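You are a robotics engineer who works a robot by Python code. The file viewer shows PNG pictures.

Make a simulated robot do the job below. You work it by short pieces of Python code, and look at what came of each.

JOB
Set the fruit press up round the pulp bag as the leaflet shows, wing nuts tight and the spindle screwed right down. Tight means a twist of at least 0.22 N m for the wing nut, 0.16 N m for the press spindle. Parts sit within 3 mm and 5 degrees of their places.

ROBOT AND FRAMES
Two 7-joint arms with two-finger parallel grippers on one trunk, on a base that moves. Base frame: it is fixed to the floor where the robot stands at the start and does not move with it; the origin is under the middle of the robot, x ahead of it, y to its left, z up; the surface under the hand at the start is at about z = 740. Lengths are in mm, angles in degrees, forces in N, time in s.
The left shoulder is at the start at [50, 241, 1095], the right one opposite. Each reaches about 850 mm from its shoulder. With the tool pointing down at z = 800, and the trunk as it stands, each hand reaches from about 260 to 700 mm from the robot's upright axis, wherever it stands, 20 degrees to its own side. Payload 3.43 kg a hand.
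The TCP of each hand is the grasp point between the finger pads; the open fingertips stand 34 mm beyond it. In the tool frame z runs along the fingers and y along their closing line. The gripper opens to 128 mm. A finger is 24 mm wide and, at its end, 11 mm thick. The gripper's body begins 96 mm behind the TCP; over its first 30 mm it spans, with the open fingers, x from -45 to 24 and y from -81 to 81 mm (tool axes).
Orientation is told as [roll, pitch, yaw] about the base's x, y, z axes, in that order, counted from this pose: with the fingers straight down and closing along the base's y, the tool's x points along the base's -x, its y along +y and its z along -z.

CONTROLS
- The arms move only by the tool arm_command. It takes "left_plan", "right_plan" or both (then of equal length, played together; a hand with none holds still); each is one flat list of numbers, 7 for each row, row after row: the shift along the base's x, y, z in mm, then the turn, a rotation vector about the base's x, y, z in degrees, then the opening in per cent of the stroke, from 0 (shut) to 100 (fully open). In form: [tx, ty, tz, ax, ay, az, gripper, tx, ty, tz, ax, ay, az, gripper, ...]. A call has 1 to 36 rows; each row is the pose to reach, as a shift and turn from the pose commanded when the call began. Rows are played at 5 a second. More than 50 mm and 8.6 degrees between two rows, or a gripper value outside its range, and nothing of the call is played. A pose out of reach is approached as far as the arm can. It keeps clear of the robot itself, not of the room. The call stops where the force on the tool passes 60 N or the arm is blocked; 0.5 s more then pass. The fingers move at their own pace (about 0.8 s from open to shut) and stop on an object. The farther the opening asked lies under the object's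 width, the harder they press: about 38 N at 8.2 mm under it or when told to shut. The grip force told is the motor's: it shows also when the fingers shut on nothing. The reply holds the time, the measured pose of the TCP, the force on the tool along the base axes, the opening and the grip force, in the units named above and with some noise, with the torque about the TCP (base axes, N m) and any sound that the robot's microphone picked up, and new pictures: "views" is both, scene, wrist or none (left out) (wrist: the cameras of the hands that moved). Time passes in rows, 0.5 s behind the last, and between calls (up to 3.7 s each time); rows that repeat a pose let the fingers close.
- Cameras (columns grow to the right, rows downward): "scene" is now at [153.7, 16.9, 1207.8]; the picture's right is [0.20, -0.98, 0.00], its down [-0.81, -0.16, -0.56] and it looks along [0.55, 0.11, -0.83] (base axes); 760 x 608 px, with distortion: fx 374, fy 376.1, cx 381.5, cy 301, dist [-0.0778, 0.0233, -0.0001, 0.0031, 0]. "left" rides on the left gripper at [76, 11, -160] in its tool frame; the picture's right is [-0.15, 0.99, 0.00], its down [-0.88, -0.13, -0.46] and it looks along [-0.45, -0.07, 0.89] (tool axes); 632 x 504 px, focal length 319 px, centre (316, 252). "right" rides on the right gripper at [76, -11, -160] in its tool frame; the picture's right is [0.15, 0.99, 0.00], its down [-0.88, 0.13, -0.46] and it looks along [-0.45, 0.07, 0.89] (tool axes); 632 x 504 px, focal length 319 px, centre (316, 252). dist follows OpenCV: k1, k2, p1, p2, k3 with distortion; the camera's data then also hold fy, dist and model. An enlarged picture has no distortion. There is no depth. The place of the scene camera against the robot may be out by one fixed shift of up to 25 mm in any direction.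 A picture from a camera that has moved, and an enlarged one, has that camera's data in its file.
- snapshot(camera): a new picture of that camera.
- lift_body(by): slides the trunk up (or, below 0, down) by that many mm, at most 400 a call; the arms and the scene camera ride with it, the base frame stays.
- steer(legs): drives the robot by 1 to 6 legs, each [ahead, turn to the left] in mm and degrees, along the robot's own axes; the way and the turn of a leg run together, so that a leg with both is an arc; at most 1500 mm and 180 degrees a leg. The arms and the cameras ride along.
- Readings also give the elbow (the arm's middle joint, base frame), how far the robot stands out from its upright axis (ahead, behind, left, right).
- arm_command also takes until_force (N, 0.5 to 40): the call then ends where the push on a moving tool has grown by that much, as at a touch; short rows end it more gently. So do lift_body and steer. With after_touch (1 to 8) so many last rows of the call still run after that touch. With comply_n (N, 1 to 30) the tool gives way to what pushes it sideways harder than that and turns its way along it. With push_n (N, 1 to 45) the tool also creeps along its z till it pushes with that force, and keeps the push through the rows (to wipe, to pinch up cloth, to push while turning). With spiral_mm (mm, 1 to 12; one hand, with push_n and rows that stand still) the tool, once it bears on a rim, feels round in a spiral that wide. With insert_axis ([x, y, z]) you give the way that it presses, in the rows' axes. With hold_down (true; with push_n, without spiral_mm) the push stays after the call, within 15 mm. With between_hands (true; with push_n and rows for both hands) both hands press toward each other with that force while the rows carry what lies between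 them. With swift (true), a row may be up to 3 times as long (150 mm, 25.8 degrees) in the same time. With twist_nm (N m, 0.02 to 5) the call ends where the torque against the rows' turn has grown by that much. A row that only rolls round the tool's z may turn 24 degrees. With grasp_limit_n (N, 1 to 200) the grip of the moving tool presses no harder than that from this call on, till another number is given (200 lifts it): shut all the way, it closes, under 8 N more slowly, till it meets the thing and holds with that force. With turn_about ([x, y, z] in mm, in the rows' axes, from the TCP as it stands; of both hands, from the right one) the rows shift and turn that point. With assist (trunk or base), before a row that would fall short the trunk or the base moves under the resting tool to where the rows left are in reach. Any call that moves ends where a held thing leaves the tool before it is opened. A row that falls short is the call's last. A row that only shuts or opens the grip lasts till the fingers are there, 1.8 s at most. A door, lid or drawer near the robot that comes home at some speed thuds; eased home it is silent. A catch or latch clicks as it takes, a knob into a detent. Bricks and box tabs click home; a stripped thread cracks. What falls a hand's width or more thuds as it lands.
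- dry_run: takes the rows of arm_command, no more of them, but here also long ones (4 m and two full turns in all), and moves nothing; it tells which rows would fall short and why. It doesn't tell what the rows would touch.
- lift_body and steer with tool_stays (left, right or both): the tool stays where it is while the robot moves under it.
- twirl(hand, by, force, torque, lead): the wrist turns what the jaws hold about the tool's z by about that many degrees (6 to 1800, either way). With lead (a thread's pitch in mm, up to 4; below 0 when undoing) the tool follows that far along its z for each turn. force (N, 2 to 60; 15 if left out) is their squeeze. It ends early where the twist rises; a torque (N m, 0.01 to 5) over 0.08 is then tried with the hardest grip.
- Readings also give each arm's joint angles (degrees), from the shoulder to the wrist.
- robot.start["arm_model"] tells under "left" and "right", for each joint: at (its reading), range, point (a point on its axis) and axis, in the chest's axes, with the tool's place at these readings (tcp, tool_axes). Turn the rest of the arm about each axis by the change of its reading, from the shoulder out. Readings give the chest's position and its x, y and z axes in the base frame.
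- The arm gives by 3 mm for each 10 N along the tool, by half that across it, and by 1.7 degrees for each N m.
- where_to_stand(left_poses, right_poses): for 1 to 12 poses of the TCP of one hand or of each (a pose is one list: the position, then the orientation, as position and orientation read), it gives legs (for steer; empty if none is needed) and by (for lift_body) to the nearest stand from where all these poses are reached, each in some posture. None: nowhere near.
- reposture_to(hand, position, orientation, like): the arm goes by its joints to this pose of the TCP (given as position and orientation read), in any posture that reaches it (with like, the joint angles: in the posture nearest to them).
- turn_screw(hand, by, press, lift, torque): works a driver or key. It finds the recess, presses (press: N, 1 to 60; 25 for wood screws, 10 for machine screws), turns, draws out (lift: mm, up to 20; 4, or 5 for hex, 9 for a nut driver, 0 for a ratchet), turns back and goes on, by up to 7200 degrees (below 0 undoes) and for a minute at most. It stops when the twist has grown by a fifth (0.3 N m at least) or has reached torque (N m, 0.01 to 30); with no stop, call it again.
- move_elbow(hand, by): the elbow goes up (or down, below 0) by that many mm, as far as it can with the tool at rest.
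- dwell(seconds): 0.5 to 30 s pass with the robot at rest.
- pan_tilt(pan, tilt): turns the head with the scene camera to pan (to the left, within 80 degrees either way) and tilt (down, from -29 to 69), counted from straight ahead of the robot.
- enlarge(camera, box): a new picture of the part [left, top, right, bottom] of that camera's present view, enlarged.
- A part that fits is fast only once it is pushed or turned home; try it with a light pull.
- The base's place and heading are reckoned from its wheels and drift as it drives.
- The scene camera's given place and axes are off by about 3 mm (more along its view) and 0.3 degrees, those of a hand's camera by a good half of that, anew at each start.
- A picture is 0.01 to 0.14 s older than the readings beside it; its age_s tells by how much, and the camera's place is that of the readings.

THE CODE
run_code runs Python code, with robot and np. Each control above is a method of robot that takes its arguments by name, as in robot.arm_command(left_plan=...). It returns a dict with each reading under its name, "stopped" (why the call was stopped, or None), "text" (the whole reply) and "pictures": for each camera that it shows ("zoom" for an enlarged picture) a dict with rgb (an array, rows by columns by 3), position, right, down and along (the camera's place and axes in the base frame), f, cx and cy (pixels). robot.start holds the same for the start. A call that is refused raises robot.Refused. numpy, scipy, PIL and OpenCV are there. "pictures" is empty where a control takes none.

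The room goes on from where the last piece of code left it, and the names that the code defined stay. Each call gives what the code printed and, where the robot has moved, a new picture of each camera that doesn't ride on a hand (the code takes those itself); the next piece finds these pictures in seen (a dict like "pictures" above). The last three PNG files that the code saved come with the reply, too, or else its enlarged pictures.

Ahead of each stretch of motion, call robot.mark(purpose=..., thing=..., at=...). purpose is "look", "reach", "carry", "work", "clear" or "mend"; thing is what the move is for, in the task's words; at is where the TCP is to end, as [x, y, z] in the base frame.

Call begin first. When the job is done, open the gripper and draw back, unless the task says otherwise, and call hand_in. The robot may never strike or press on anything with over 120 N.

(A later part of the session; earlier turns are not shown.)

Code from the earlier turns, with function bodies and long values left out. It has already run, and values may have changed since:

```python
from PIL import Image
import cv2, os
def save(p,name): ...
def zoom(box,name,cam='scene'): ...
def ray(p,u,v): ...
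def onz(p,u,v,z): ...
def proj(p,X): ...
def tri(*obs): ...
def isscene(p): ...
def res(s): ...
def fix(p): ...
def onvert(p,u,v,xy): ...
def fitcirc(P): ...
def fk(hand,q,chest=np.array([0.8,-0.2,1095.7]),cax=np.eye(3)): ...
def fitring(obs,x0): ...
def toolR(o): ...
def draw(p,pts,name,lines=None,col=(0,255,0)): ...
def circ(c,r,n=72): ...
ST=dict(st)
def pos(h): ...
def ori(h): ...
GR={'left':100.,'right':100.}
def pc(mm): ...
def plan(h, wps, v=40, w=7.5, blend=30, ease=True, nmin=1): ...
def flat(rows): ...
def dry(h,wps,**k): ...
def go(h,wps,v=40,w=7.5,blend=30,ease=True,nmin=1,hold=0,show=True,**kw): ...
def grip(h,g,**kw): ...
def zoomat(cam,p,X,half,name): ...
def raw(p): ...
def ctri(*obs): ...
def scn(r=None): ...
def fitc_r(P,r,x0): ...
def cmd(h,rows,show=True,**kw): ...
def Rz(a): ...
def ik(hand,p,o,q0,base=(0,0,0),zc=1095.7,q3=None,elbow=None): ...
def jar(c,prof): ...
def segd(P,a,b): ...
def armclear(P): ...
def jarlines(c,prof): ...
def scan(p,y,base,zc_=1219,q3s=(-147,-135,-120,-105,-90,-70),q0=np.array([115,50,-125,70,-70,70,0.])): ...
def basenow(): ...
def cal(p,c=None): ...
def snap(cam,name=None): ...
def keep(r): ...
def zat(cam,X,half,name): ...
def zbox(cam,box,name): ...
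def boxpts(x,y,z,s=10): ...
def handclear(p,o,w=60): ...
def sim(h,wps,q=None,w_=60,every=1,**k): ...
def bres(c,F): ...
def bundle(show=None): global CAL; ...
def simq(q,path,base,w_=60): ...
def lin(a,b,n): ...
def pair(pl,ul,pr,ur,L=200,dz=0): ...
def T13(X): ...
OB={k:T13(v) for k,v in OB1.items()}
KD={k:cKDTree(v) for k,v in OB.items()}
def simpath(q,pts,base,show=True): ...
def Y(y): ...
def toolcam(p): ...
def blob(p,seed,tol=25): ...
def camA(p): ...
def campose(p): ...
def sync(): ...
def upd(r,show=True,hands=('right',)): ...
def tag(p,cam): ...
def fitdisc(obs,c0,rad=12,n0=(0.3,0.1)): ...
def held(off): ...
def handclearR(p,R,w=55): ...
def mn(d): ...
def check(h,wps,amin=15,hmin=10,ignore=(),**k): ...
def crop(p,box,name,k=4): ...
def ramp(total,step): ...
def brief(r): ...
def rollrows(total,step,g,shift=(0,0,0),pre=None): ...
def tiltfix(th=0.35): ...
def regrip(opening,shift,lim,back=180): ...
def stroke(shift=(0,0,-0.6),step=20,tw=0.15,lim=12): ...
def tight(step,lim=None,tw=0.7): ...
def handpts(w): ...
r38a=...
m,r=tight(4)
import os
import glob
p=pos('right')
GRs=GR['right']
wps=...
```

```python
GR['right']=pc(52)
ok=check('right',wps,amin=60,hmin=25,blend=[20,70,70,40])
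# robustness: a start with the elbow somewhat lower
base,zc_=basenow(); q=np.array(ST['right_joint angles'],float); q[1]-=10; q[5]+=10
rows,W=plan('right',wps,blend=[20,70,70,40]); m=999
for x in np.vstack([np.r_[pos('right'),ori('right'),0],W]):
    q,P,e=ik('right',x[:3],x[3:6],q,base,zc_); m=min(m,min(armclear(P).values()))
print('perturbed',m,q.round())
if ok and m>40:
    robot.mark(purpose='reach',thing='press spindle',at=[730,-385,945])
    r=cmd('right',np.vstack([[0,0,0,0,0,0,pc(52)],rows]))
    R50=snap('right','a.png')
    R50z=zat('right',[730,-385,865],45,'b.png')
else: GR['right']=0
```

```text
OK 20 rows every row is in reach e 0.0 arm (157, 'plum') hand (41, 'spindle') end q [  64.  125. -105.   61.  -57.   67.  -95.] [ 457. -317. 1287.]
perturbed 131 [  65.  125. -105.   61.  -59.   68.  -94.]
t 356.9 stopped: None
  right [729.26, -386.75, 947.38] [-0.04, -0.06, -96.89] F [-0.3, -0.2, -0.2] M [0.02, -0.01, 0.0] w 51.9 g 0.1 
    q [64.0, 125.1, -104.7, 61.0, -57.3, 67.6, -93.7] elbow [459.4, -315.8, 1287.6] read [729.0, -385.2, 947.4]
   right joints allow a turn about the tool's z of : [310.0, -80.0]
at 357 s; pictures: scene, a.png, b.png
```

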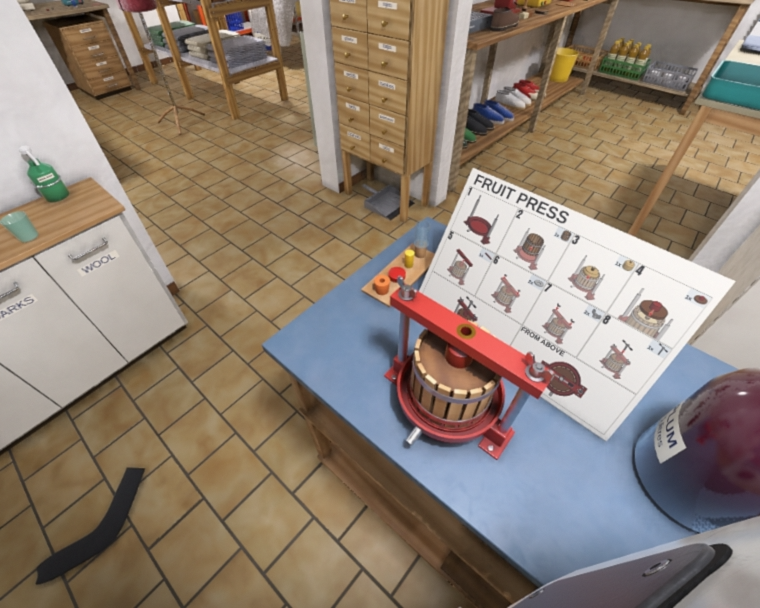

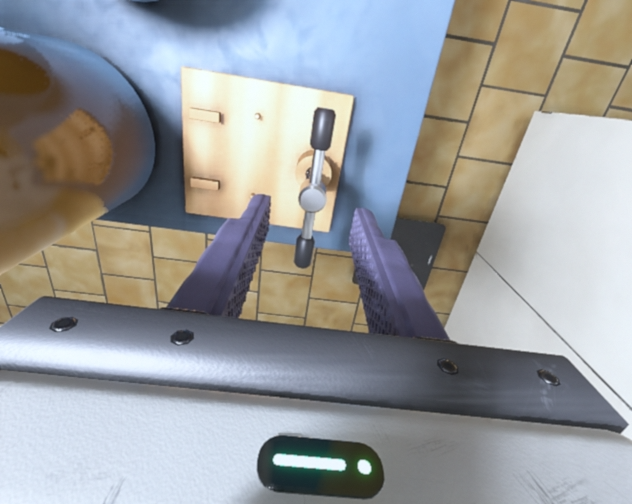

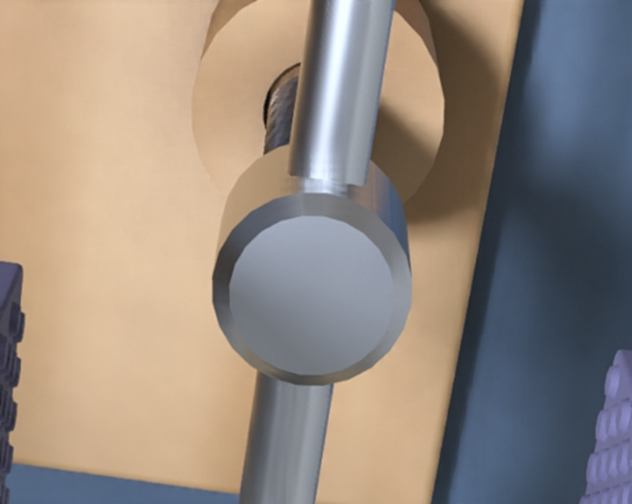

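```python
print(ctri((R50z,311,295),(r38a,315,262)))
for z in (864,868,872): print(z,onz(cal(R50z),311,295,z), np.linalg.norm(onz(cal(R50z),212,288,z-2)-onz(cal(R50z),411,288,z-2)))
R50y=zat('right',[730,-380,860],95,'a.png')
S50=zat('scene',[474,208,925],60,'b.png')
S50l=zbox('scene',[430,280,510,344],'c.png')
```

```text
(array([ 728.56, -397.33,  840.79]), [0.5342009426646874, 0.5342009426646679])
864 [ 729.18 -389.93  864.  ] 22.284158316062786
868 [ 729.2  -388.64  868.  ] 21.91517562874418
872 [ 729.21 -387.35  872.  ] 21.546192941425797
at 357 s; pictures: a.png, b.png, c.png
```

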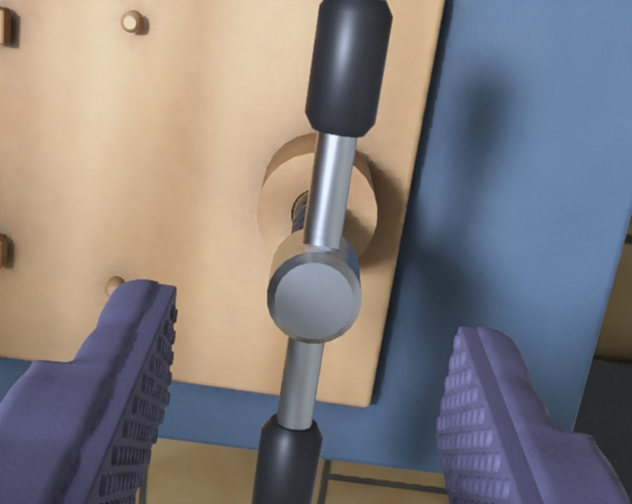

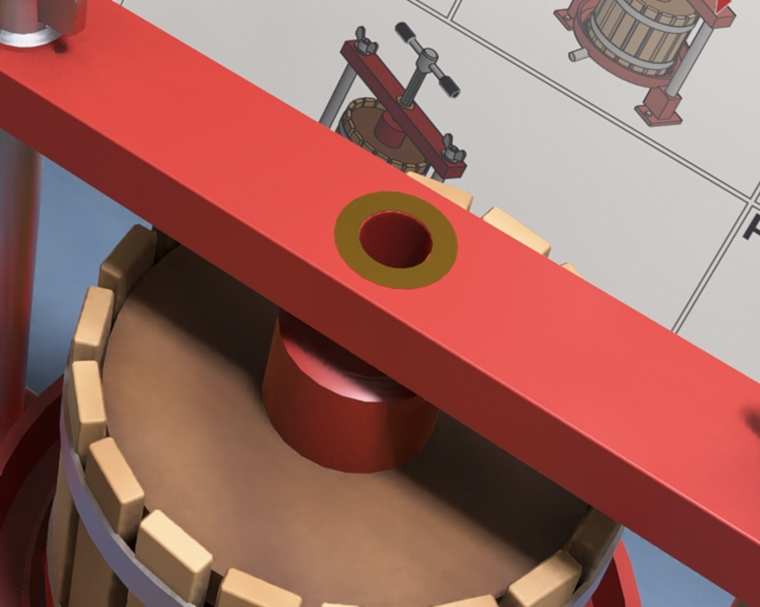

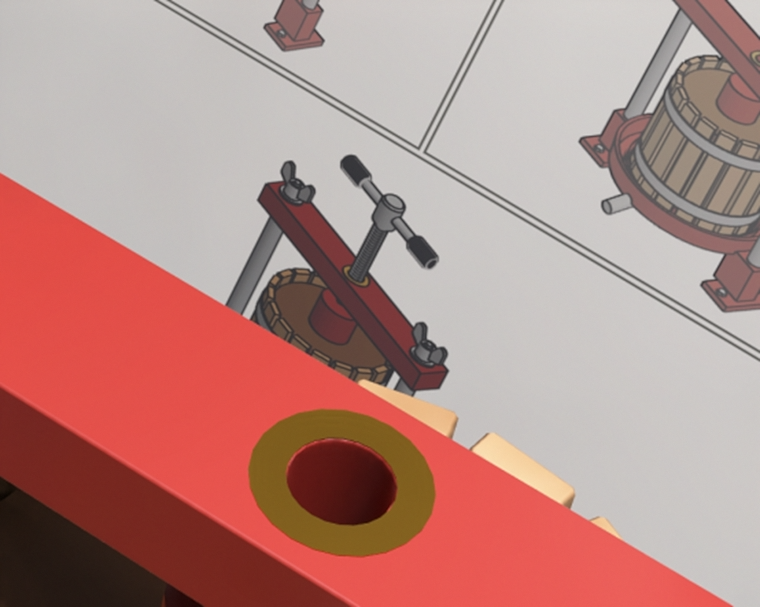

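```python
c=cal(R50y)
A=onz(c,336,137,859);B=onz(c,297,428,859); print(A,B,np.degrees(np.arctan2(*(A-B)[1::-1])))
c2=cal(R50z)
pts=[(192,100),(197,60),(215,25),(205,170),(222,200),(443,120),(437,70),(420,32),(432,178),(410,207)]
for z in (775,780,785,790):
    cc,rr,res=fitcirc([onz(c2,u,v,z) for u,v in pts]); print(z,cc.round(1),round(rr,1),np.abs(res).max().round(2), 'base edge r', [round(float(np.linalg.norm(onz(c,u,v,749.3)[:2]-cc)),1) for u,v in [(310,133),(290,140),(275,153)]])
for nm in ('R15','R16','R23','R29'):
    p=globals()[nm]; uv=proj(cal(p),np.array([[729.3,-387.5,868]]))[0]; print(nm,np.round(p['position']),uv.round(1))
ims=[]
for nm in ('R15','R16','R23','R29'):
    p=globals()[nm]; u,v=proj(cal(p),np.array([[729.3,-387.5,868]]))[0]
    u0,v0=int(round(u))-25,int(round(v))-25
    im=np.array(Image.fromarray(p['rgb']).crop((u0,v0,u0+50,v0+50)).resize((400,400),Image.LANCZOS))
    th=np.linspace(0,2*np.pi,25); q=proj(cal(p),np.c_[729.3+11*np.cos(th),-387.5+11*np.sin(th),866+0*th])
    for x,y in q: cv2.circle(im,(int((x-u0+.5)*8),int((y-v0+.5)*8)),1,(0,255,0),-1)
    ims.append(im)
Image.fromarray(np.vstack([np.hstack(ims[:2]),np.hstack(ims[2:])])).save('a.png')
```

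```text
[ 733.27 -353.6   859.  ] [ 725.72 -425.1   859.  ] 83.96875991937894
775 [ 729.2 -391.3] 19.0 0.62 base edge r [20.5, 20.2, 19.6]
780 [ 729.2 -390.1] 18.7 0.61 base edge r [19.3, 19.1, 18.8]
785 [ 729.2 -388.9] 18.4 0.6 base edge r [18.1, 18.1, 18.1]
790 [ 729.2 -387.7] 18.2 0.59 base edge r [16.9, 17.1, 17.4]
R15 [ 728. -356. 1100.] [363.5  82.6]
R16 [ 721. -353.  972.] [436.3  55.9]
R23 [ 746. -398.  970.] [257.7 127.9]
R29 [ 763. -319.  986.] [477.5 202.5]
at 357 s; pictures: a.png
```

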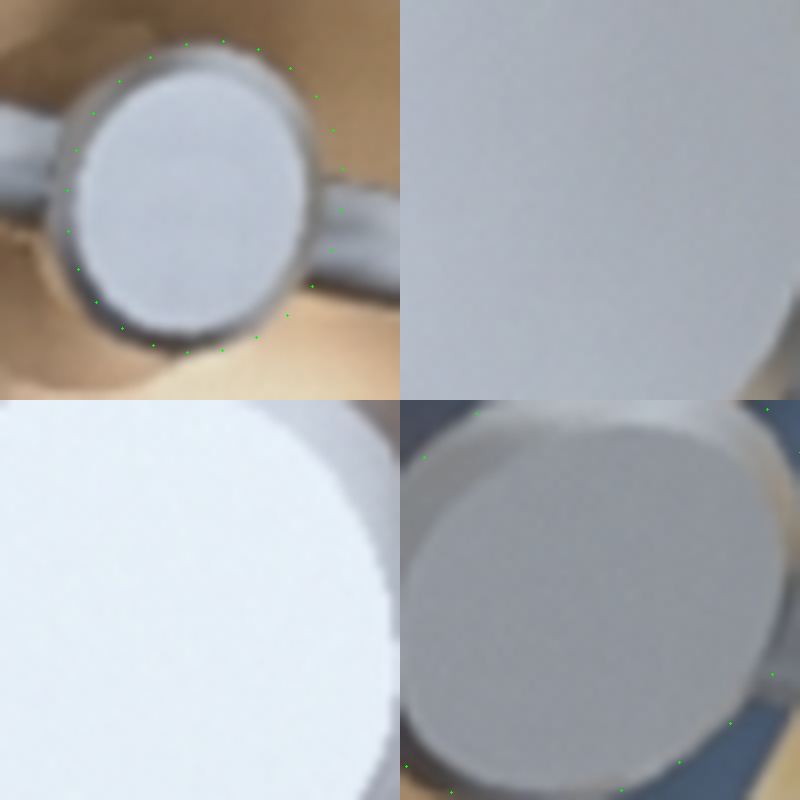

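```python
p=R50z['T']; tgt=np.array([729.2,-388.9,881.5])-p+pos('right'); print(p,pos('right'),tgt)
wps=[(tgt+[0,0,30],[0,0,-96.1],pc(42)),(tgt,[0,0,-96.1],pc(36))]
if check('right',wps,ignore=('spindle',),v=22):
    robot.mark(purpose='reach',thing='press spindle',at=list(map(float,tgt.round(1))))
    r=go('right',wps,v=22)
    R51=snap('right','a.png')
    R51z=zat('right',[729.2,-388.9,865],32,'b.png')
    draw(cal(R51z),None,'b.png',lines=[np.c_[pos('right')[0]+9*np.cos(th),pos('right')[1]+9*np.sin(th),pos('right')[2]-14.5+0*th]])
```

```text
[ 729.26 -386.75  947.38] [ 729.26 -386.75  947.38] [ 729.2 -388.9  881.5]
OK 5 rows every row is in reach e 0.0 arm (125, 'apple') hand (105, 'apple') end q [  73.  120. -118.   57.  -56.   61.  -96.] [ 471. -314. 1252.]
t 358.4 stopped: None
  right [730.93, -387.61, 881.63] [-0.15, 0.11, -95.97] F [0.7, 0.7, -1.1] M [0.0, 0.0, 0.01] w 34.7 g 0.0 
    q [73.0, 119.8, -118.3, 56.0, -55.3, 61.5, -96.9] elbow [473.5, -309.4, 1255.1] read [730.0, -387.8, 881.9]
   right joints allow a turn about the tool's z of : [300.0, -80.0]
at 358 s; pictures: scene, a.png, b.png
```

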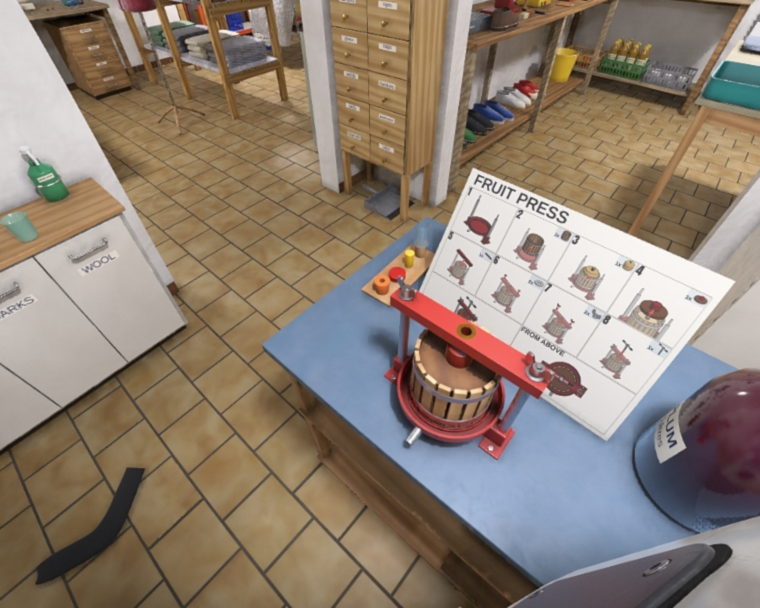

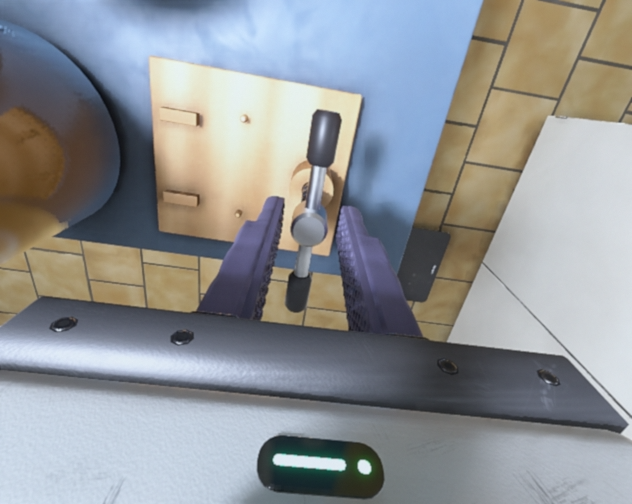

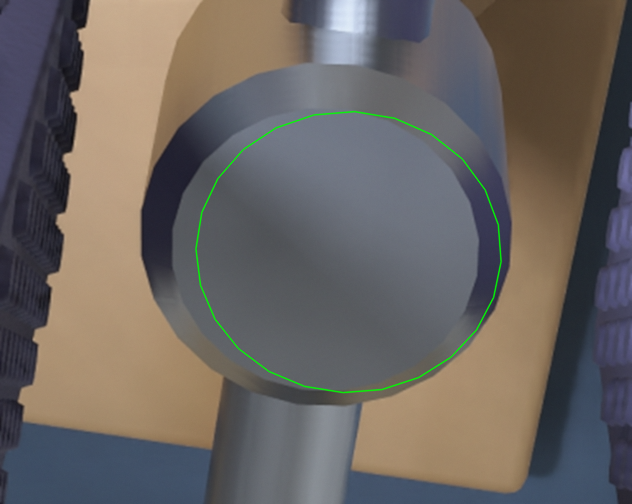

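```python
r=cmd('right',[[-1.0,0,0,0,0,0,pc(30)],[-1.0,0,0,0,0,0,0]],grasp_limit_n=34)
R52z=zbox('right',[258,175,364,260],'a.png')
print([j['range'] for j in robot.start['arm_model']['right']['joints']] if 'joints' in robot.start['arm_model']['right'] else robot.start['arm_model']['right'])
OBsp=OB.pop('spindle',None); KDsp=KD.pop('spindle',None)
p=pos('right')
wps=[(p+[0,0,75],[0,0,-96],0),([722,-340,1130],[0,0,-62],0),([690,-165,1180],[0,0,-15],0),([620,60,1185],[0,0,45],0),([479,210.6,1150],[0,0,90],0),([479,210.6,1100],[0,0,90],0)]
sim('right',wps,blend=[25,70,70,70,35],w=8)
```

```text
t 359.4 stopped: None
  right [728.27, -388.03, 881.05] [0.09, 0.2, -96.09] F [0.9, 0.7, 0.6] M [0.02, -0.04, 0.0] w 21.1 g 32.6 
    q [73.1, 120.3, -118.4, 56.7, -55.3, 61.0, -96.8] elbow [470.0, -313.8, 1256.1] read [728.8, -387.6, 881.4]
   right joints allow a turn about the tool's z of : [300.0, -80.0]
{'at': [-13.04, 142.35, 60.77, 116.13, -29.18, 91.57, -117.18], 'range': [[-66.0, 170.0], [-23.0, 147.0], [-147.0, 147.0], [2.0, 144.0], [-164.0, 164.0], [-115.0, 115.0], [-172.0, 172.0]], 'point': [[50.0, -176.8, 0.0], [50.0, -241.2, 0.0], [66.6, -298.0, 71.7], [117.3, -416.7, 247.3], [169.6, -336.2, 267.4], [262.7, -154.8, 273.0], [262.7, -154.8, 218.0]], 'axis': [[0.0, -1.0, 0.0], [-0.9742, 0.0, 0.2257], [0.1787, -0.6108, 0.7713], [-0.7828, 0.3866, 0.4875], [0.4564, 0.8893, 0.0276], [-0.8897, 0.4566, 0.0003], [-0.0002, 0.0003, -1.0]], 'slides': [False, False, False, False, False, False, False], 'tcp': [262.6, -154.7, 37.0], 'tool_axes': [[-1.0, -0.0002, 0.0002], [-0.0002, 1.0, 0.0003], [-0.0002, 0.0003, -1.0]]}
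[ 728. -388.  897.    0.    0.  -96.] e 0 [  70  122 -115   58  -56   62  -96] [ 466 -316 1262] ('apple', 135) ('apple', 111)
[ 728. -388.  928.    0.    0.  -96.] e 0 [  66  124 -108   60  -57   65  -95] [ 459 -317 1278] ('plum', 152) ('apple', 126)
[ 728. -385.  966.    0.    0.  -94.] e 0 [  62  127 -101   62  -57   69  -97] [ 451 -318 1298] ('plum', 168) ('plum', 136)
[ 727. -375. 1004.    0.    0.  -87.] e 0 [  58  130  -94   65  -58   73 -101] [ 441 -318 1315] ('plum', 182) ('plum', 125)
[ 725. -365. 1041.    0.    0.  -79.] e 0 [  55  132  -88   67  -59   78 -107] [ 433 -316 1331] ('plum', 197) ('plum', 129)
[ 724. -353. 1078.    0.    0.  -72.] e 0 [  52  134  -82   67  -59   82 -113] [ 427 -313 1345] ('plum', 213) ('plum', 144)
[ 721. -337. 1108.    0.    0.  -64.] e 0 [  50  136  -76   69  -59   86 -118] [ 422 -310 1356] ('plum', 222) ('plum', 160)
[ 717. -315. 1129.    0.    0.  -56.] e 0 [  49  137  -72   72  -59   88 -122] [ 417 -307 1365] ('plum', 226) ('plum', 169)
[ 713. -290. 1143.    0.    0.  -49.] e 0 [  48  138  -68   76  -59   89 -125] [ 413 -305 1372] ('plum', 229) ('plum', 149)
[ 708. -261. 1152.    0.    0.  -41.] e 0 [  47  139  -64   81  -59   90 -128] [ 410 -304 1376] ('plum', 231) ('plum', 127)
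[ 702. -233. 1161.    0.    0.  -33.] e 0 [  47  139  -60   84  -59   91 -130] [ 410 -301 1380] ('plum', 232) ('plum', 107)
[ 697. -204. 1168.    0.    0.  -25.] e 0 [  46  139  -56   88  -59   92 -133] [ 412 -299 1382] ('plum', 232) ('plum', 91)
[ 690. -175. 1174.    0.    0.  -18.] e 0 [  45  138  -52   91  -58   93 -135] [ 416 -296 1383] ('plum', 231) ('plum', 79)
[ 683. -146. 1178.    0.    0.  -10.] e 0 [  44  137  -48   94  -58   94 -138] [ 422 -292 1384] ('plum', 229) ('plum', 73)
[ 675. -117. 1181.    0.    0.   -2.] e 0 [  43  135  -44   97  -58   94 -140] [ 430 -288 1384] ('plum', 226) ('plum', 75)
[ 666.  -87. 1182.    0.    0.    6.] e 0 [  42  133  -40  100  -58   95 -142] [ 440 -282 1383] ('plum', 223) ('plum', 84)
[ 657.  -58. 1182.    0.    0.   13.] e 0 [  40  131  -35  102  -57   95 -144] [ 451 -275 1381] ('plum', 218) ('plum', 99)
[ 648.  -29. 1183.    0.    0.   21.] e 0 [  37  129  -29  103  -57   95 -146] [ 465 -265 1380] ('plum', 213) ('plum', 119)
[ 639.   -0. 1184.    0.    0.   29.] e 0 [  32  126  -23  104  -57   96 -148] [ 479 -252 1380] ('plum', 207) ('plum', 141)
[ 627.   28. 1183.    0.    0.   37.] e 0 [  27  124  -16  105  -57   95 -151] [ 492 -237 1381] ('plum', 203) ('leaf', 162)
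[ 613.   56. 1182.    0.    0.   44.] e 0 [  21  123   -9  107  -56   94 -153] [ 502 -221 1385] ('plum', 201) ('leaf', 170)
[ 595.   84. 1178.    0.    0.   52.] e 0 [  14  124   -2  108  -55   92 -156] [ 509 -203 1392] ('plum', 203) ('leaf', 182)
[ 573.  110. 1173.    0.    0.   60.] e 0 [   8  125    5  110  -53   89 -159] [ 513 -184 1401] ('plum', 207) ('leaf', 197)
[ 549.  136. 1167.    0.    0.   68.] e 0 [   1  127   11  112  -51   86 -161] [ 514 -162 1412] ('plum', 213) ('leaf', 216)
[ 524.  162. 1161.    0.    0.   76.] e 0 [  -5  131   17  113  -49   82 -165] [ 514 -137 1424] ('plum', 220) ('leaf', 237)
[ 500.  188. 1155.    0.    0.   83.] e 0 [ -11  134   23  113  -47   79 -168] [ 512 -109 1434] ('plum', 227) ('leaf', 260)
[ 480.  209. 1136.    0.    0.   90.] e 0 [ -17  137   27  114  -48   75 -171] [ 512  -83 1438] ('plum', 232) ('leaf', 269)
[ 479.  211. 1112.    0.    0.   90.] e 0 [ -19  137   26  116  -50   71 -170] [ 516  -75 1434] ('plum', 230) ('leaf', 259)
[ 479.  211. 1100.    0.    0.   90.] e 0 [ -21  137   25  117  -51   69 -169] [ 519  -72 1431] ('plum', 229) ('leaf', 253)
29 rows: every row is in reach
at 359 s; pictures: scene, a.png
```

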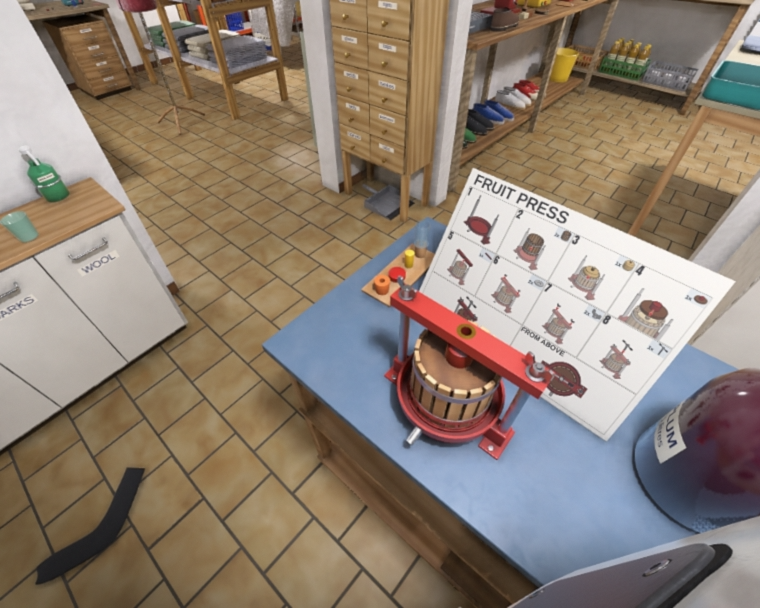

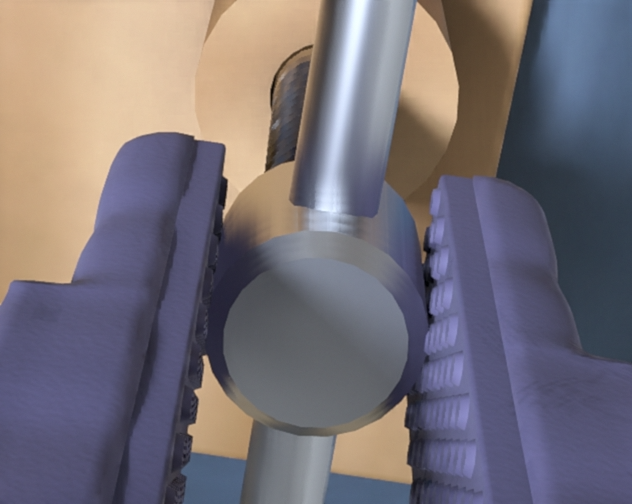

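```python
robot.mark(purpose='carry',thing='press spindle',at=[479,210.6,1100])
p=pos('right')
r=go('right',[(p+[0,0,48],None,0)],v=14,until_force=12)
R53z=zbox('right',[258,140,364,225],'a.png')
R53=snap('right','b.png')
SPP=np.vstack([np.c_[np.zeros(14),np.zeros(14),np.linspace(14,133,14)],np.c_[np.linspace(-65,65,14),np.zeros(14),np.full(14,23)]])
def spclear(wps,**k):
    rows,W=plan('right',wps,**k); m={}
    for x in W:
        H=SPP@toolR(x[3:6]).T+x[:3]
        for k_,t in KD.items(): m[k_]=min(m.get(k_,999),round(float(t.query(H)[0].min()-8)))
    return m
wps=[(pos('right')+[0,0,50],[0,0,-92],0),([722,-340,1130],[0,0,-62],0),([690,-165,1180],[0,0,-22],0),([620,60,1185],[0,0,25],0),([479,210.6,1150],[0,0,65],0),([479,210.6,1100],[0,0,65],0)]
print(check('right',wps,blend=[25,70,70,70,35],w=8), spclear(wps,blend=[25,70,70,70,35],w=8))
```

```text
t 361.9 stopped: None
  right [730.29, -387.32, 930.23] [-0.16, 0.1, -95.99] F [-0.4, 0.0, -2.1] M [0.04, -0.05, -0.03] w 21.1 g 32.6 
    q [67.4, 123.7, -108.0, 59.3, -58.0, 66.7, -95.1] elbow [457.1, -317.1, 1275.8] read [729.8, -388.4, 929.6]
   right joints allow a turn about the tool's z of : [300.0, -80.0]
OK 25 rows every row is in reach e 0.0 arm (159, 'plum') hand (68, 'plum') end q [ -19.  139.   23.  118.  -50.   67. -145.] [ 513.  -69. 1440.]
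True {'plum': 39, 'apple': 147, 'leaf': 58}
at 362 s; pictures: scene, a.png, b.png
```

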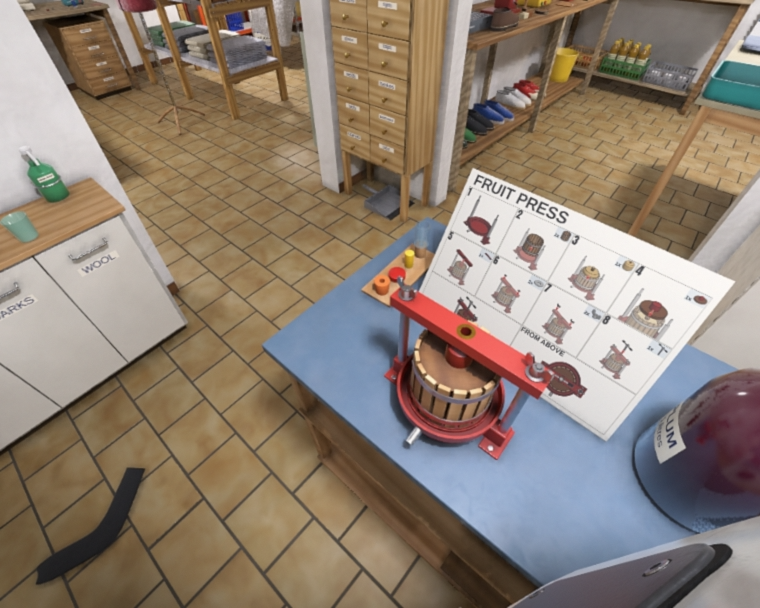

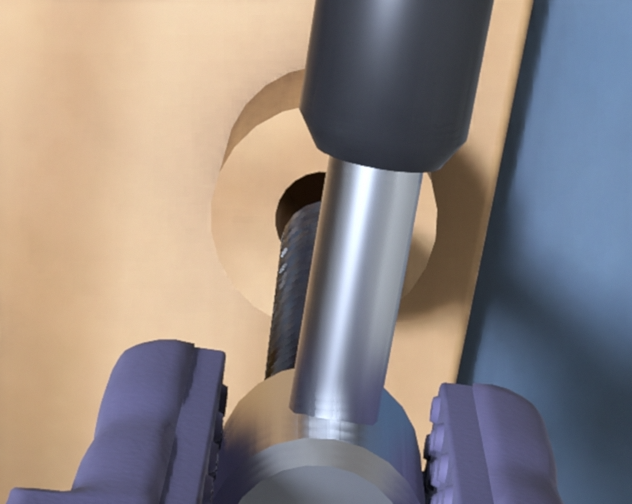

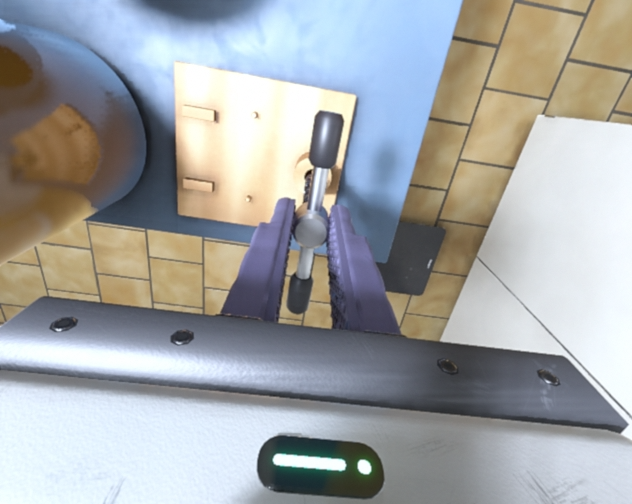

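```python
wps=[(pos('right')+[0,0,50],[0,0,-92],0),([724,-340,1130],[0,0,-62],0),([700,-165,1185],[0,0,-22],0),([625,60,1185],[0,0,25],0),([479,210.6,1150],[0,0,65],0),([479,210.6,1095],[0,0,65],0)]
kw=dict(blend=[25,70,70,70,35],w=8)
sc=spclear(wps,**kw); print(sc)
if check('right',wps,amin=60,hmin=30,**kw) and min(sc.values())>35:
    r=go('right',wps,**kw)
    R54z=zbox('right',[258,140,364,225],'a.png')
    S54=zat('scene',[474,208,1010],110,'b.png')
    S54z=zat('scene',[474,208,960],63,'c.png')
```

```text
{'plum': 48, 'apple': 148, 'leaf': 56}
OK 25 rows every row is in reach e 0.0 arm (159, 'plum') hand (78, 'plum') end q [ -20.  139.   23.  118.  -50.   66. -145.] [ 514.  -68. 1439.]
t 367.2 stopped: None
  right [476.68, 212.68, 1090.76] [0.25, 0.07, 64.87] F [0.4, -0.5, -1.5] M [-0.04, 0.0, 0.0] w 21.1 g 32.4 
    q [-25.1, 132.2, 30.7, 118.1, -56.2, 71.9, -139.5] elbow [538.6, -73.0, 1409.9] read [477.2, 212.1, 1091.4]
   right joints allow a turn about the tool's z of : [320.0, -40.0]
at 367 s; pictures: scene, a.png, b.png, c.png
```

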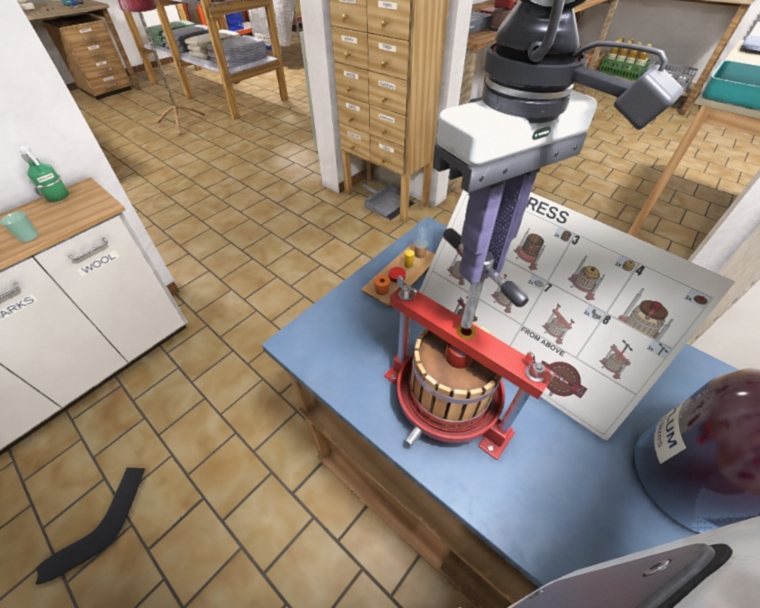

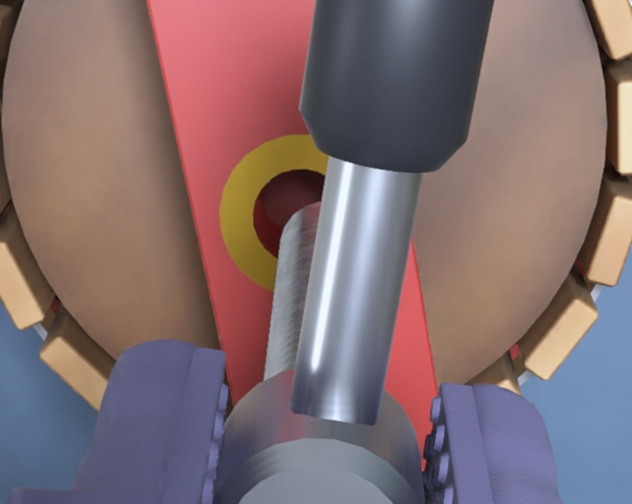

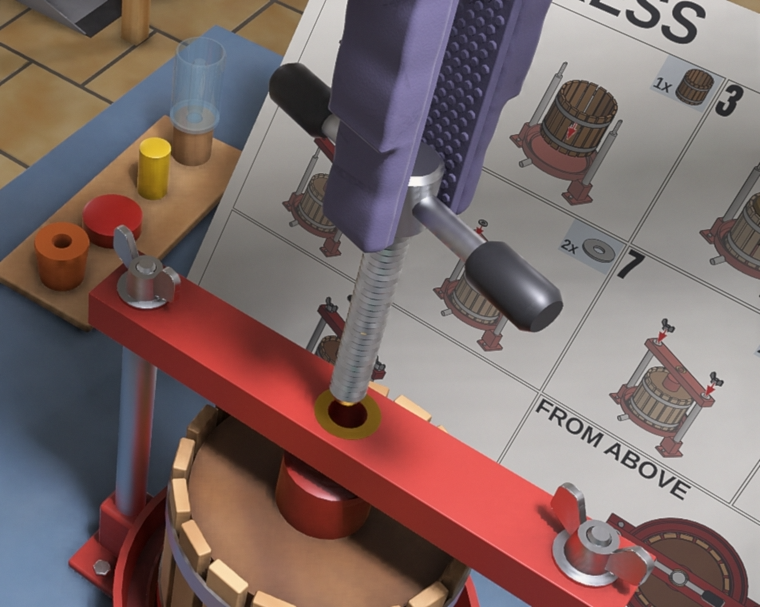

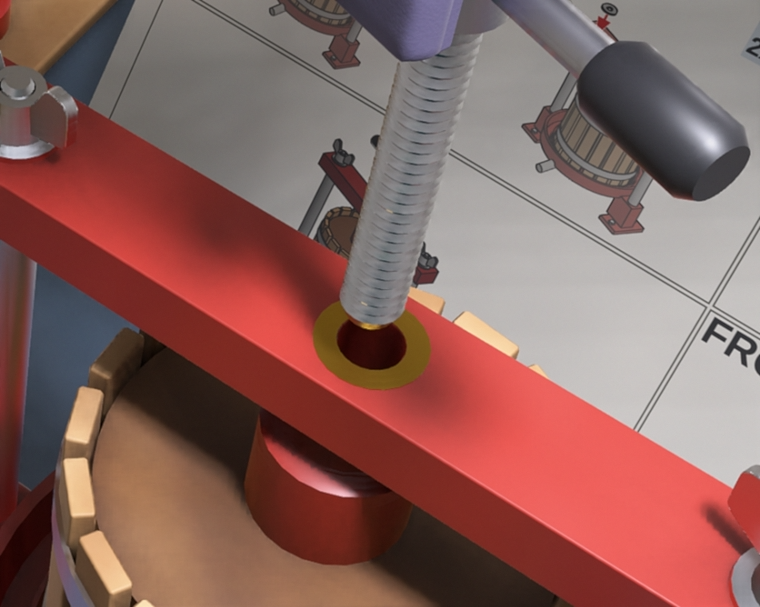

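```python
R55z=zbox('right',[258,140,364,225],'a.png')
S55z=zat('scene',[474,208,975],63,'c.png')
print(R54z['T'],R55z['T'],pos('right'),ori('right'))
crop(R55z,(200,115,360,305),'a.png',4)
```

```text
[ 476.68  212.68 1090.76] [ 476.68  212.68 1090.76] [ 476.68  212.68 1090.76] [ 0.25  0.07 64.87]
at 367 s; pictures: c.png, a.png
```

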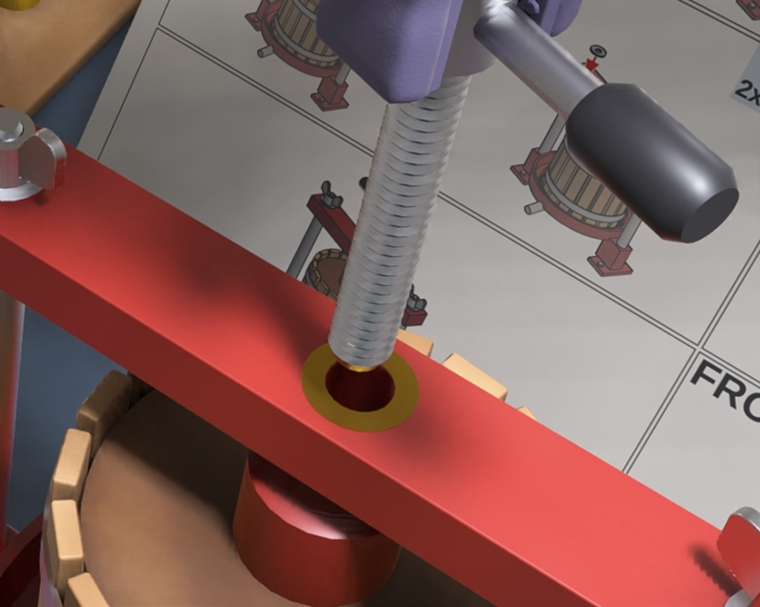

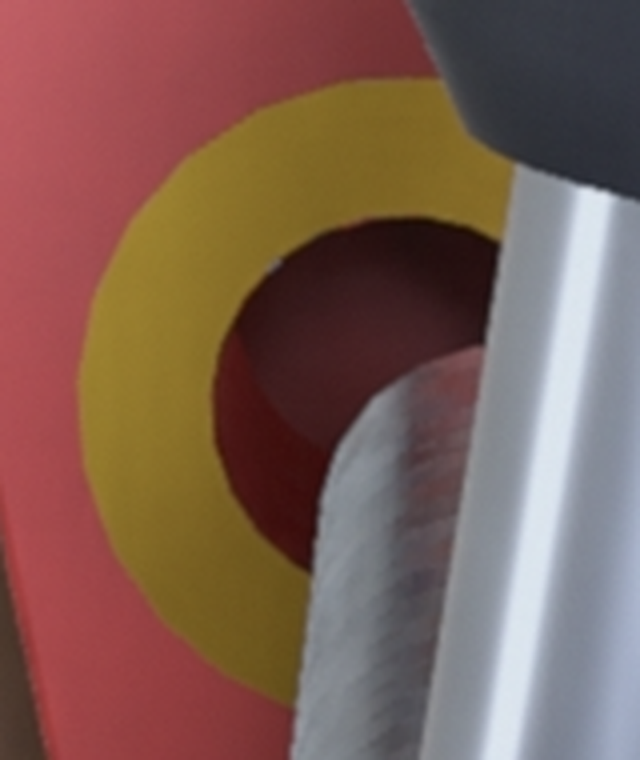

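```python
def ray_(c,u,v):
    d=c['along']+c['right']*(u-c['cx'])/c['f']+c['down']*(v-c['cy'])/c['f']; return d/np.linalg.norm(d)
def un(x,y,b=(200,115),k=4): return (b[0]+(x+.5)/k-.5,b[1]+(y+.5)/k-.5)
cw=cal(R55z); cs=cal(S55z)
co,ro,res=fitcirc([onz(cw,*un(*q),945.3) for q in [(440,79),(350,81),(262,108),(187,157),(131,220),(93,297),(78,390),(86,478),(120,560),(177,630),(250,685),(292,706)]]); print('outer',co,ro,np.abs(res).max())
ci,ri,res=fitcirc([onz(cw,*un(*q),945.3) for q in [(495,240),(420,216),(335,226),(270,266),(228,330),(212,410),(228,485),(268,545),(308,575)]]); print('inner',ci,ri,np.abs(res).max())
Bw=np.r_[(co+ci)/2,945.3]
Bs=onz(cs,360,385,945.3); print('scene bush',Bs)
# scene: the plane through the shaft's axis
nl=np.cross(ray_(cs,329,342),ray_(cs,387,105)); nl/=np.linalg.norm(nl)
nr=np.cross(ray_(cs,395,349),ray_(cs,471,80)); nr/=np.linalg.norm(nr)
ns=nl+nr; ns/=np.linalg.norm(ns)
os_=cs['position']+(Bw-Bs)
print('r',abs((nl-nr)@(Bw+[0,0,30]-os_))/2)
nw=np.cross(ray_(cw,*un(318,510)),ray_(cw,265,375)); nw/=np.linalg.norm(nw)
if nw@cw['right']<0: nw=-nw
for z in (945.3,965,1000,1060):
    xy=np.linalg.solve([ns[:2],nw[:2]],[ns@os_-ns[2]*z,nw@cw['position']+7-nw[2]*z]); print(z,xy.round(2),(xy-Bw[:2]).round(2))
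for z in (960,965,970):
    P=np.array([onz(cw,*un(*q),z) for q in [(478,347),(425,364),(375,396),(340,440),(322,485)]])
    from scipy.optimize import least_squares
    s=least_squares(lambda c_:np.linalg.norm(P[:,:2]-c_,axis=1)-7,Bw[:2]+[-3,2]); print('tip by wrist at',z,s.x.round(2),'by scene',(onz(cs,362,343,z)+Bw-Bs).round(2))
print('tool axis at bush height',held([0,0,145.5]),'bush',Bw)
```

```text
outer [480.28 211.37] 12.95520032774608 0.07160967136507779
inner [480.24 211.5 ] 7.718228721437161 0.054308301423478866
scene bush [475.54 208.31 945.3 ]
r 6.9864860244838916
945.3 [476.19 212.25] [-4.07  0.81]
965 [476.19 212.23] [-4.07  0.79]
1000 [476.19 212.19] [-4.07  0.76]
1060 [476.18 212.13] [-4.08  0.69]
tip by wrist at 960 [476.77 213.58] by scene [479.42 213.17 960.  ]
tip by wrist at 965 [476.31 212.47] by scene [475.35 212.11 965.  ]
tip by wrist at 970 [475.85 211.35] by scene [471.28 211.05 970.  ]
tool axis at bush height [476.03 212.79 945.26] bush [480.26 211.44 945.3 ]
at 367 s; pictures: none, as the robot has not moved
```

```python
robot.mark(purpose='carry',thing='press spindle',at=[480.5,211.7,1079])
r=go('right',[(pos('right')+[3.8,-0.3,-12],None,0)],v=8)
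R56z=zbox('right',[258,140,364,225],'a.png')
S56z=zat('scene',[474,208,975],63,'c.png')
crop(R56z,(200,115,360,305),'a.png',4)
crop(S56z,(280,290,440,450),'b.png',4)
```

```text
t 368.2 stopped: None
  right [482.61, 210.23, 1080.88] [0.3, 0.06, 64.82] F [-0.8, 0.4, -2.8] M [0.02, 0.01, -0.02] w 21.1 g 33.0 
    q [-26.0, 131.6, 29.5, 118.3, -57.7, 70.9, -139.8] elbow [538.9, -71.2, 1404.9] read [480.9, 210.4, 1081.1]
   right joints allow a turn about the tool's z of : [320.0, -40.0]
at 368 s; pictures: scene, c.png, a.png, b.png
```

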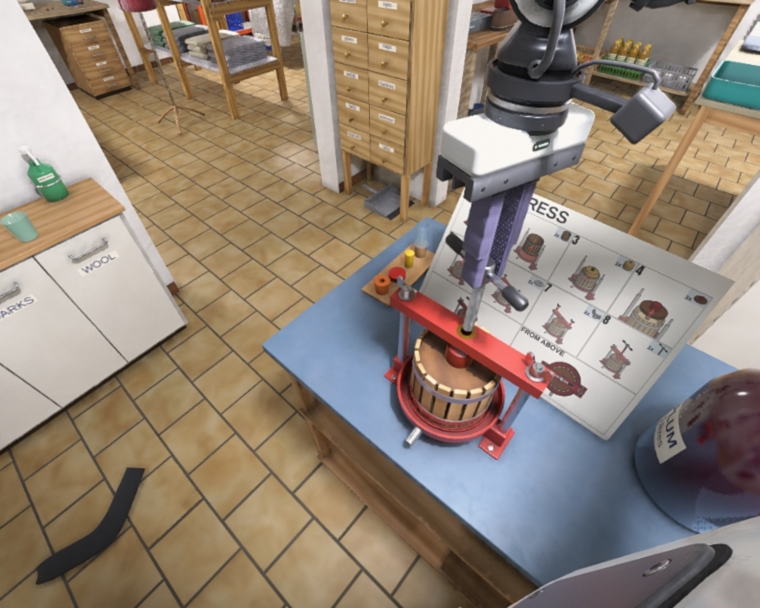

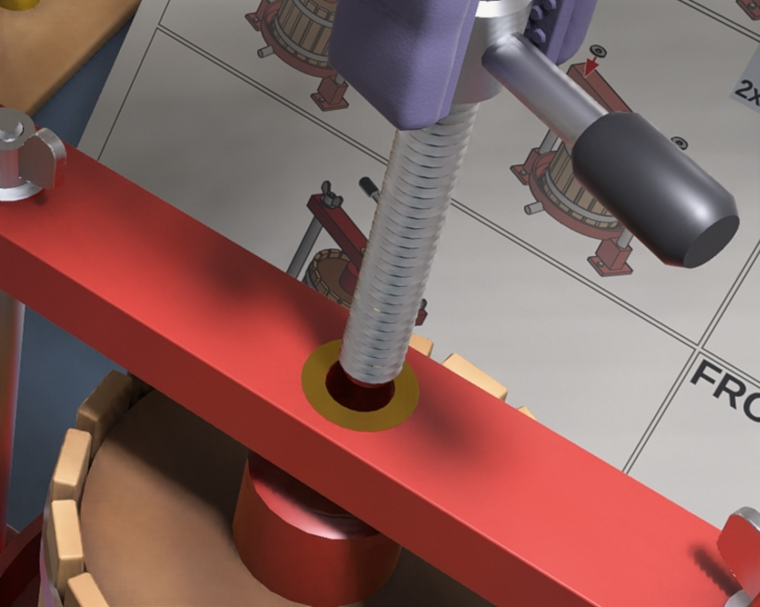

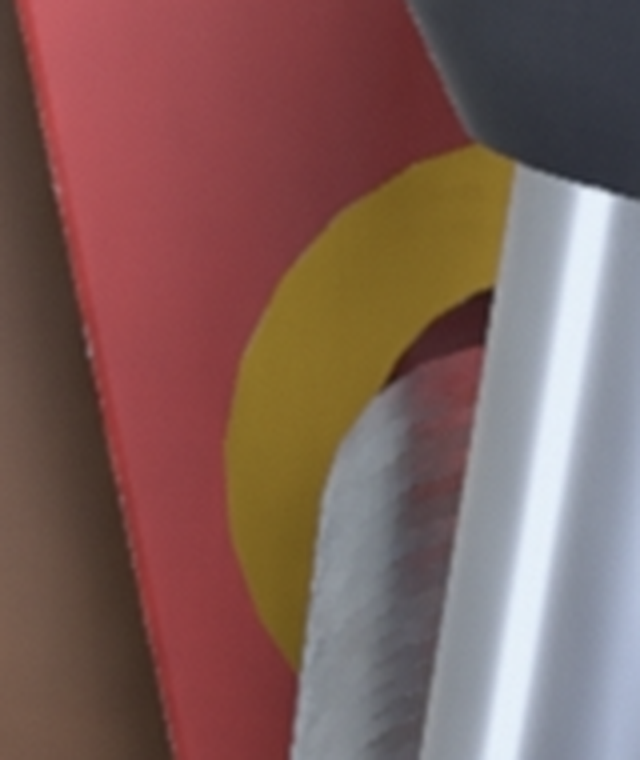

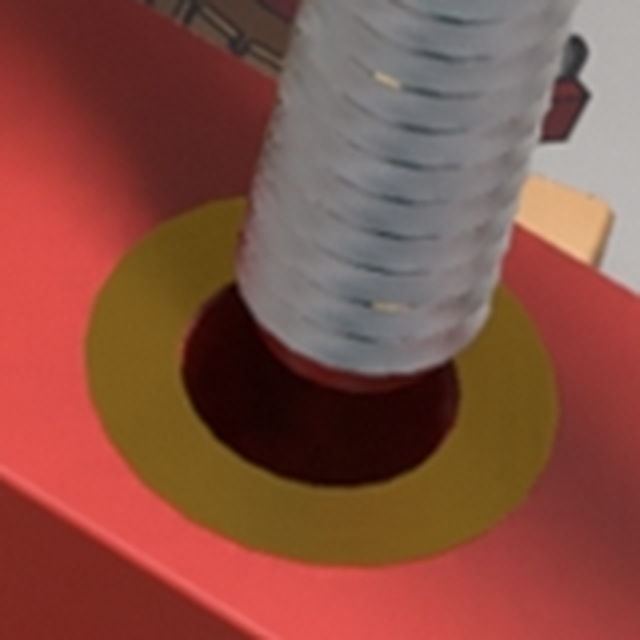

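```python
def offs(Rp,Sp,ring,L,Rr):
    cw=cal(Rp); cs=cal(Sp)
    P=np.array([onz(cw,*un(*q),945.3) for q in ring])
    Bw=np.r_[least_squares(lambda c_:np.linalg.norm(P[:,:2]-c_,axis=1)-12.955,[480,211]).x,945.3]
    Bs=onz(cs,360,385,945.3)
    nl=np.cross(ray_(cs,*L[0]),ray_(cs,*L[1])); nl/=np.linalg.norm(nl)
    nr=np.cross(ray_(cs,*Rr[0]),ray_(cs,*Rr[1])); nr/=np.linalg.norm(nr)
    ns=nl+nr; ns/=np.linalg.norm(ns); os_=cs['position']+(Bw-Bs)
    nw=np.cross(ray_(cw,*un(318,510)),ray_(cw,265,375)); nw/=np.linalg.norm(nw)
    if nw@cw['right']<0: nw=-nw
    z=950; xy=np.linalg.solve([ns[:2],nw[:2]],[ns@os_-ns[2]*z,nw@cw['position']+7-nw[2]*z])
    print('bush',Bw.round(2),'offset',(xy-Bw[:2]).round(2)); return xy-Bw[:2]
d=offs(R56z,S56z,[(478,145),(415,162),(338,212),(283,277),(243,350),(224,445),(232,535),(262,615),(297,665)],[un(238,265,(280,290)),(397,131)],[un(492,305,(280,290)),(478,106)])
print(held([0,0,135.5]))
```

```text
bush [480.12 210.78 945.3 ] offset [ 2.15 -0.37]
[481.91 210.4  945.38]
at 368 s; pictures: none, as the robot has not moved
```

```python
robot.mark(purpose='carry',thing='press spindle',at=[480.5,210.8,1068])
rows=[[-1.2,0.2,-1,0,0,0,0],[-1.9,0.3,-2.2,0,0,0,0],[-1.9,0.3,-3.6,0,0,0,0],[-1.9,0.3,-5.2,0,0,0,0]]+[[-1.9,0.3,-7-2*i,0,0,0,0] for i in range(18)]
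r=cmd('right',rows,until_force=4)
R57z=zbox('right',[258,140,364,225],'a.png')
S57z=zat('scene',[474,208,975],63,'c.png')
crop(R57z,(200,115,360,305),'a.png',4)
crop(S57z,(280,290,440,450),'b.png',4)
```

```text
t 369.9 stopped: stopped in row 6 (right hand): the force on the tool changed by as much as was asked; the commanded pose now lies on the row's line, as far along as the tool got
  right [479.54, 211.01, 1074.82] [0.19, 0.09, 64.76] F [-0.2, 0.4, -3.8] M [-0.03, -0.06, 0.01] w 21.1 g 32.8 
    q [-26.5, 131.8, 29.5, 118.9, -58.1, 70.0, -139.1] elbow [542.7, -71.6, 1406.7] read [479.0, 210.2, 1075.9]
   right joints allow a turn about the tool's z of : [320.0, -40.0]
at 370 s; pictures: scene, c.png, a.png, b.png
```

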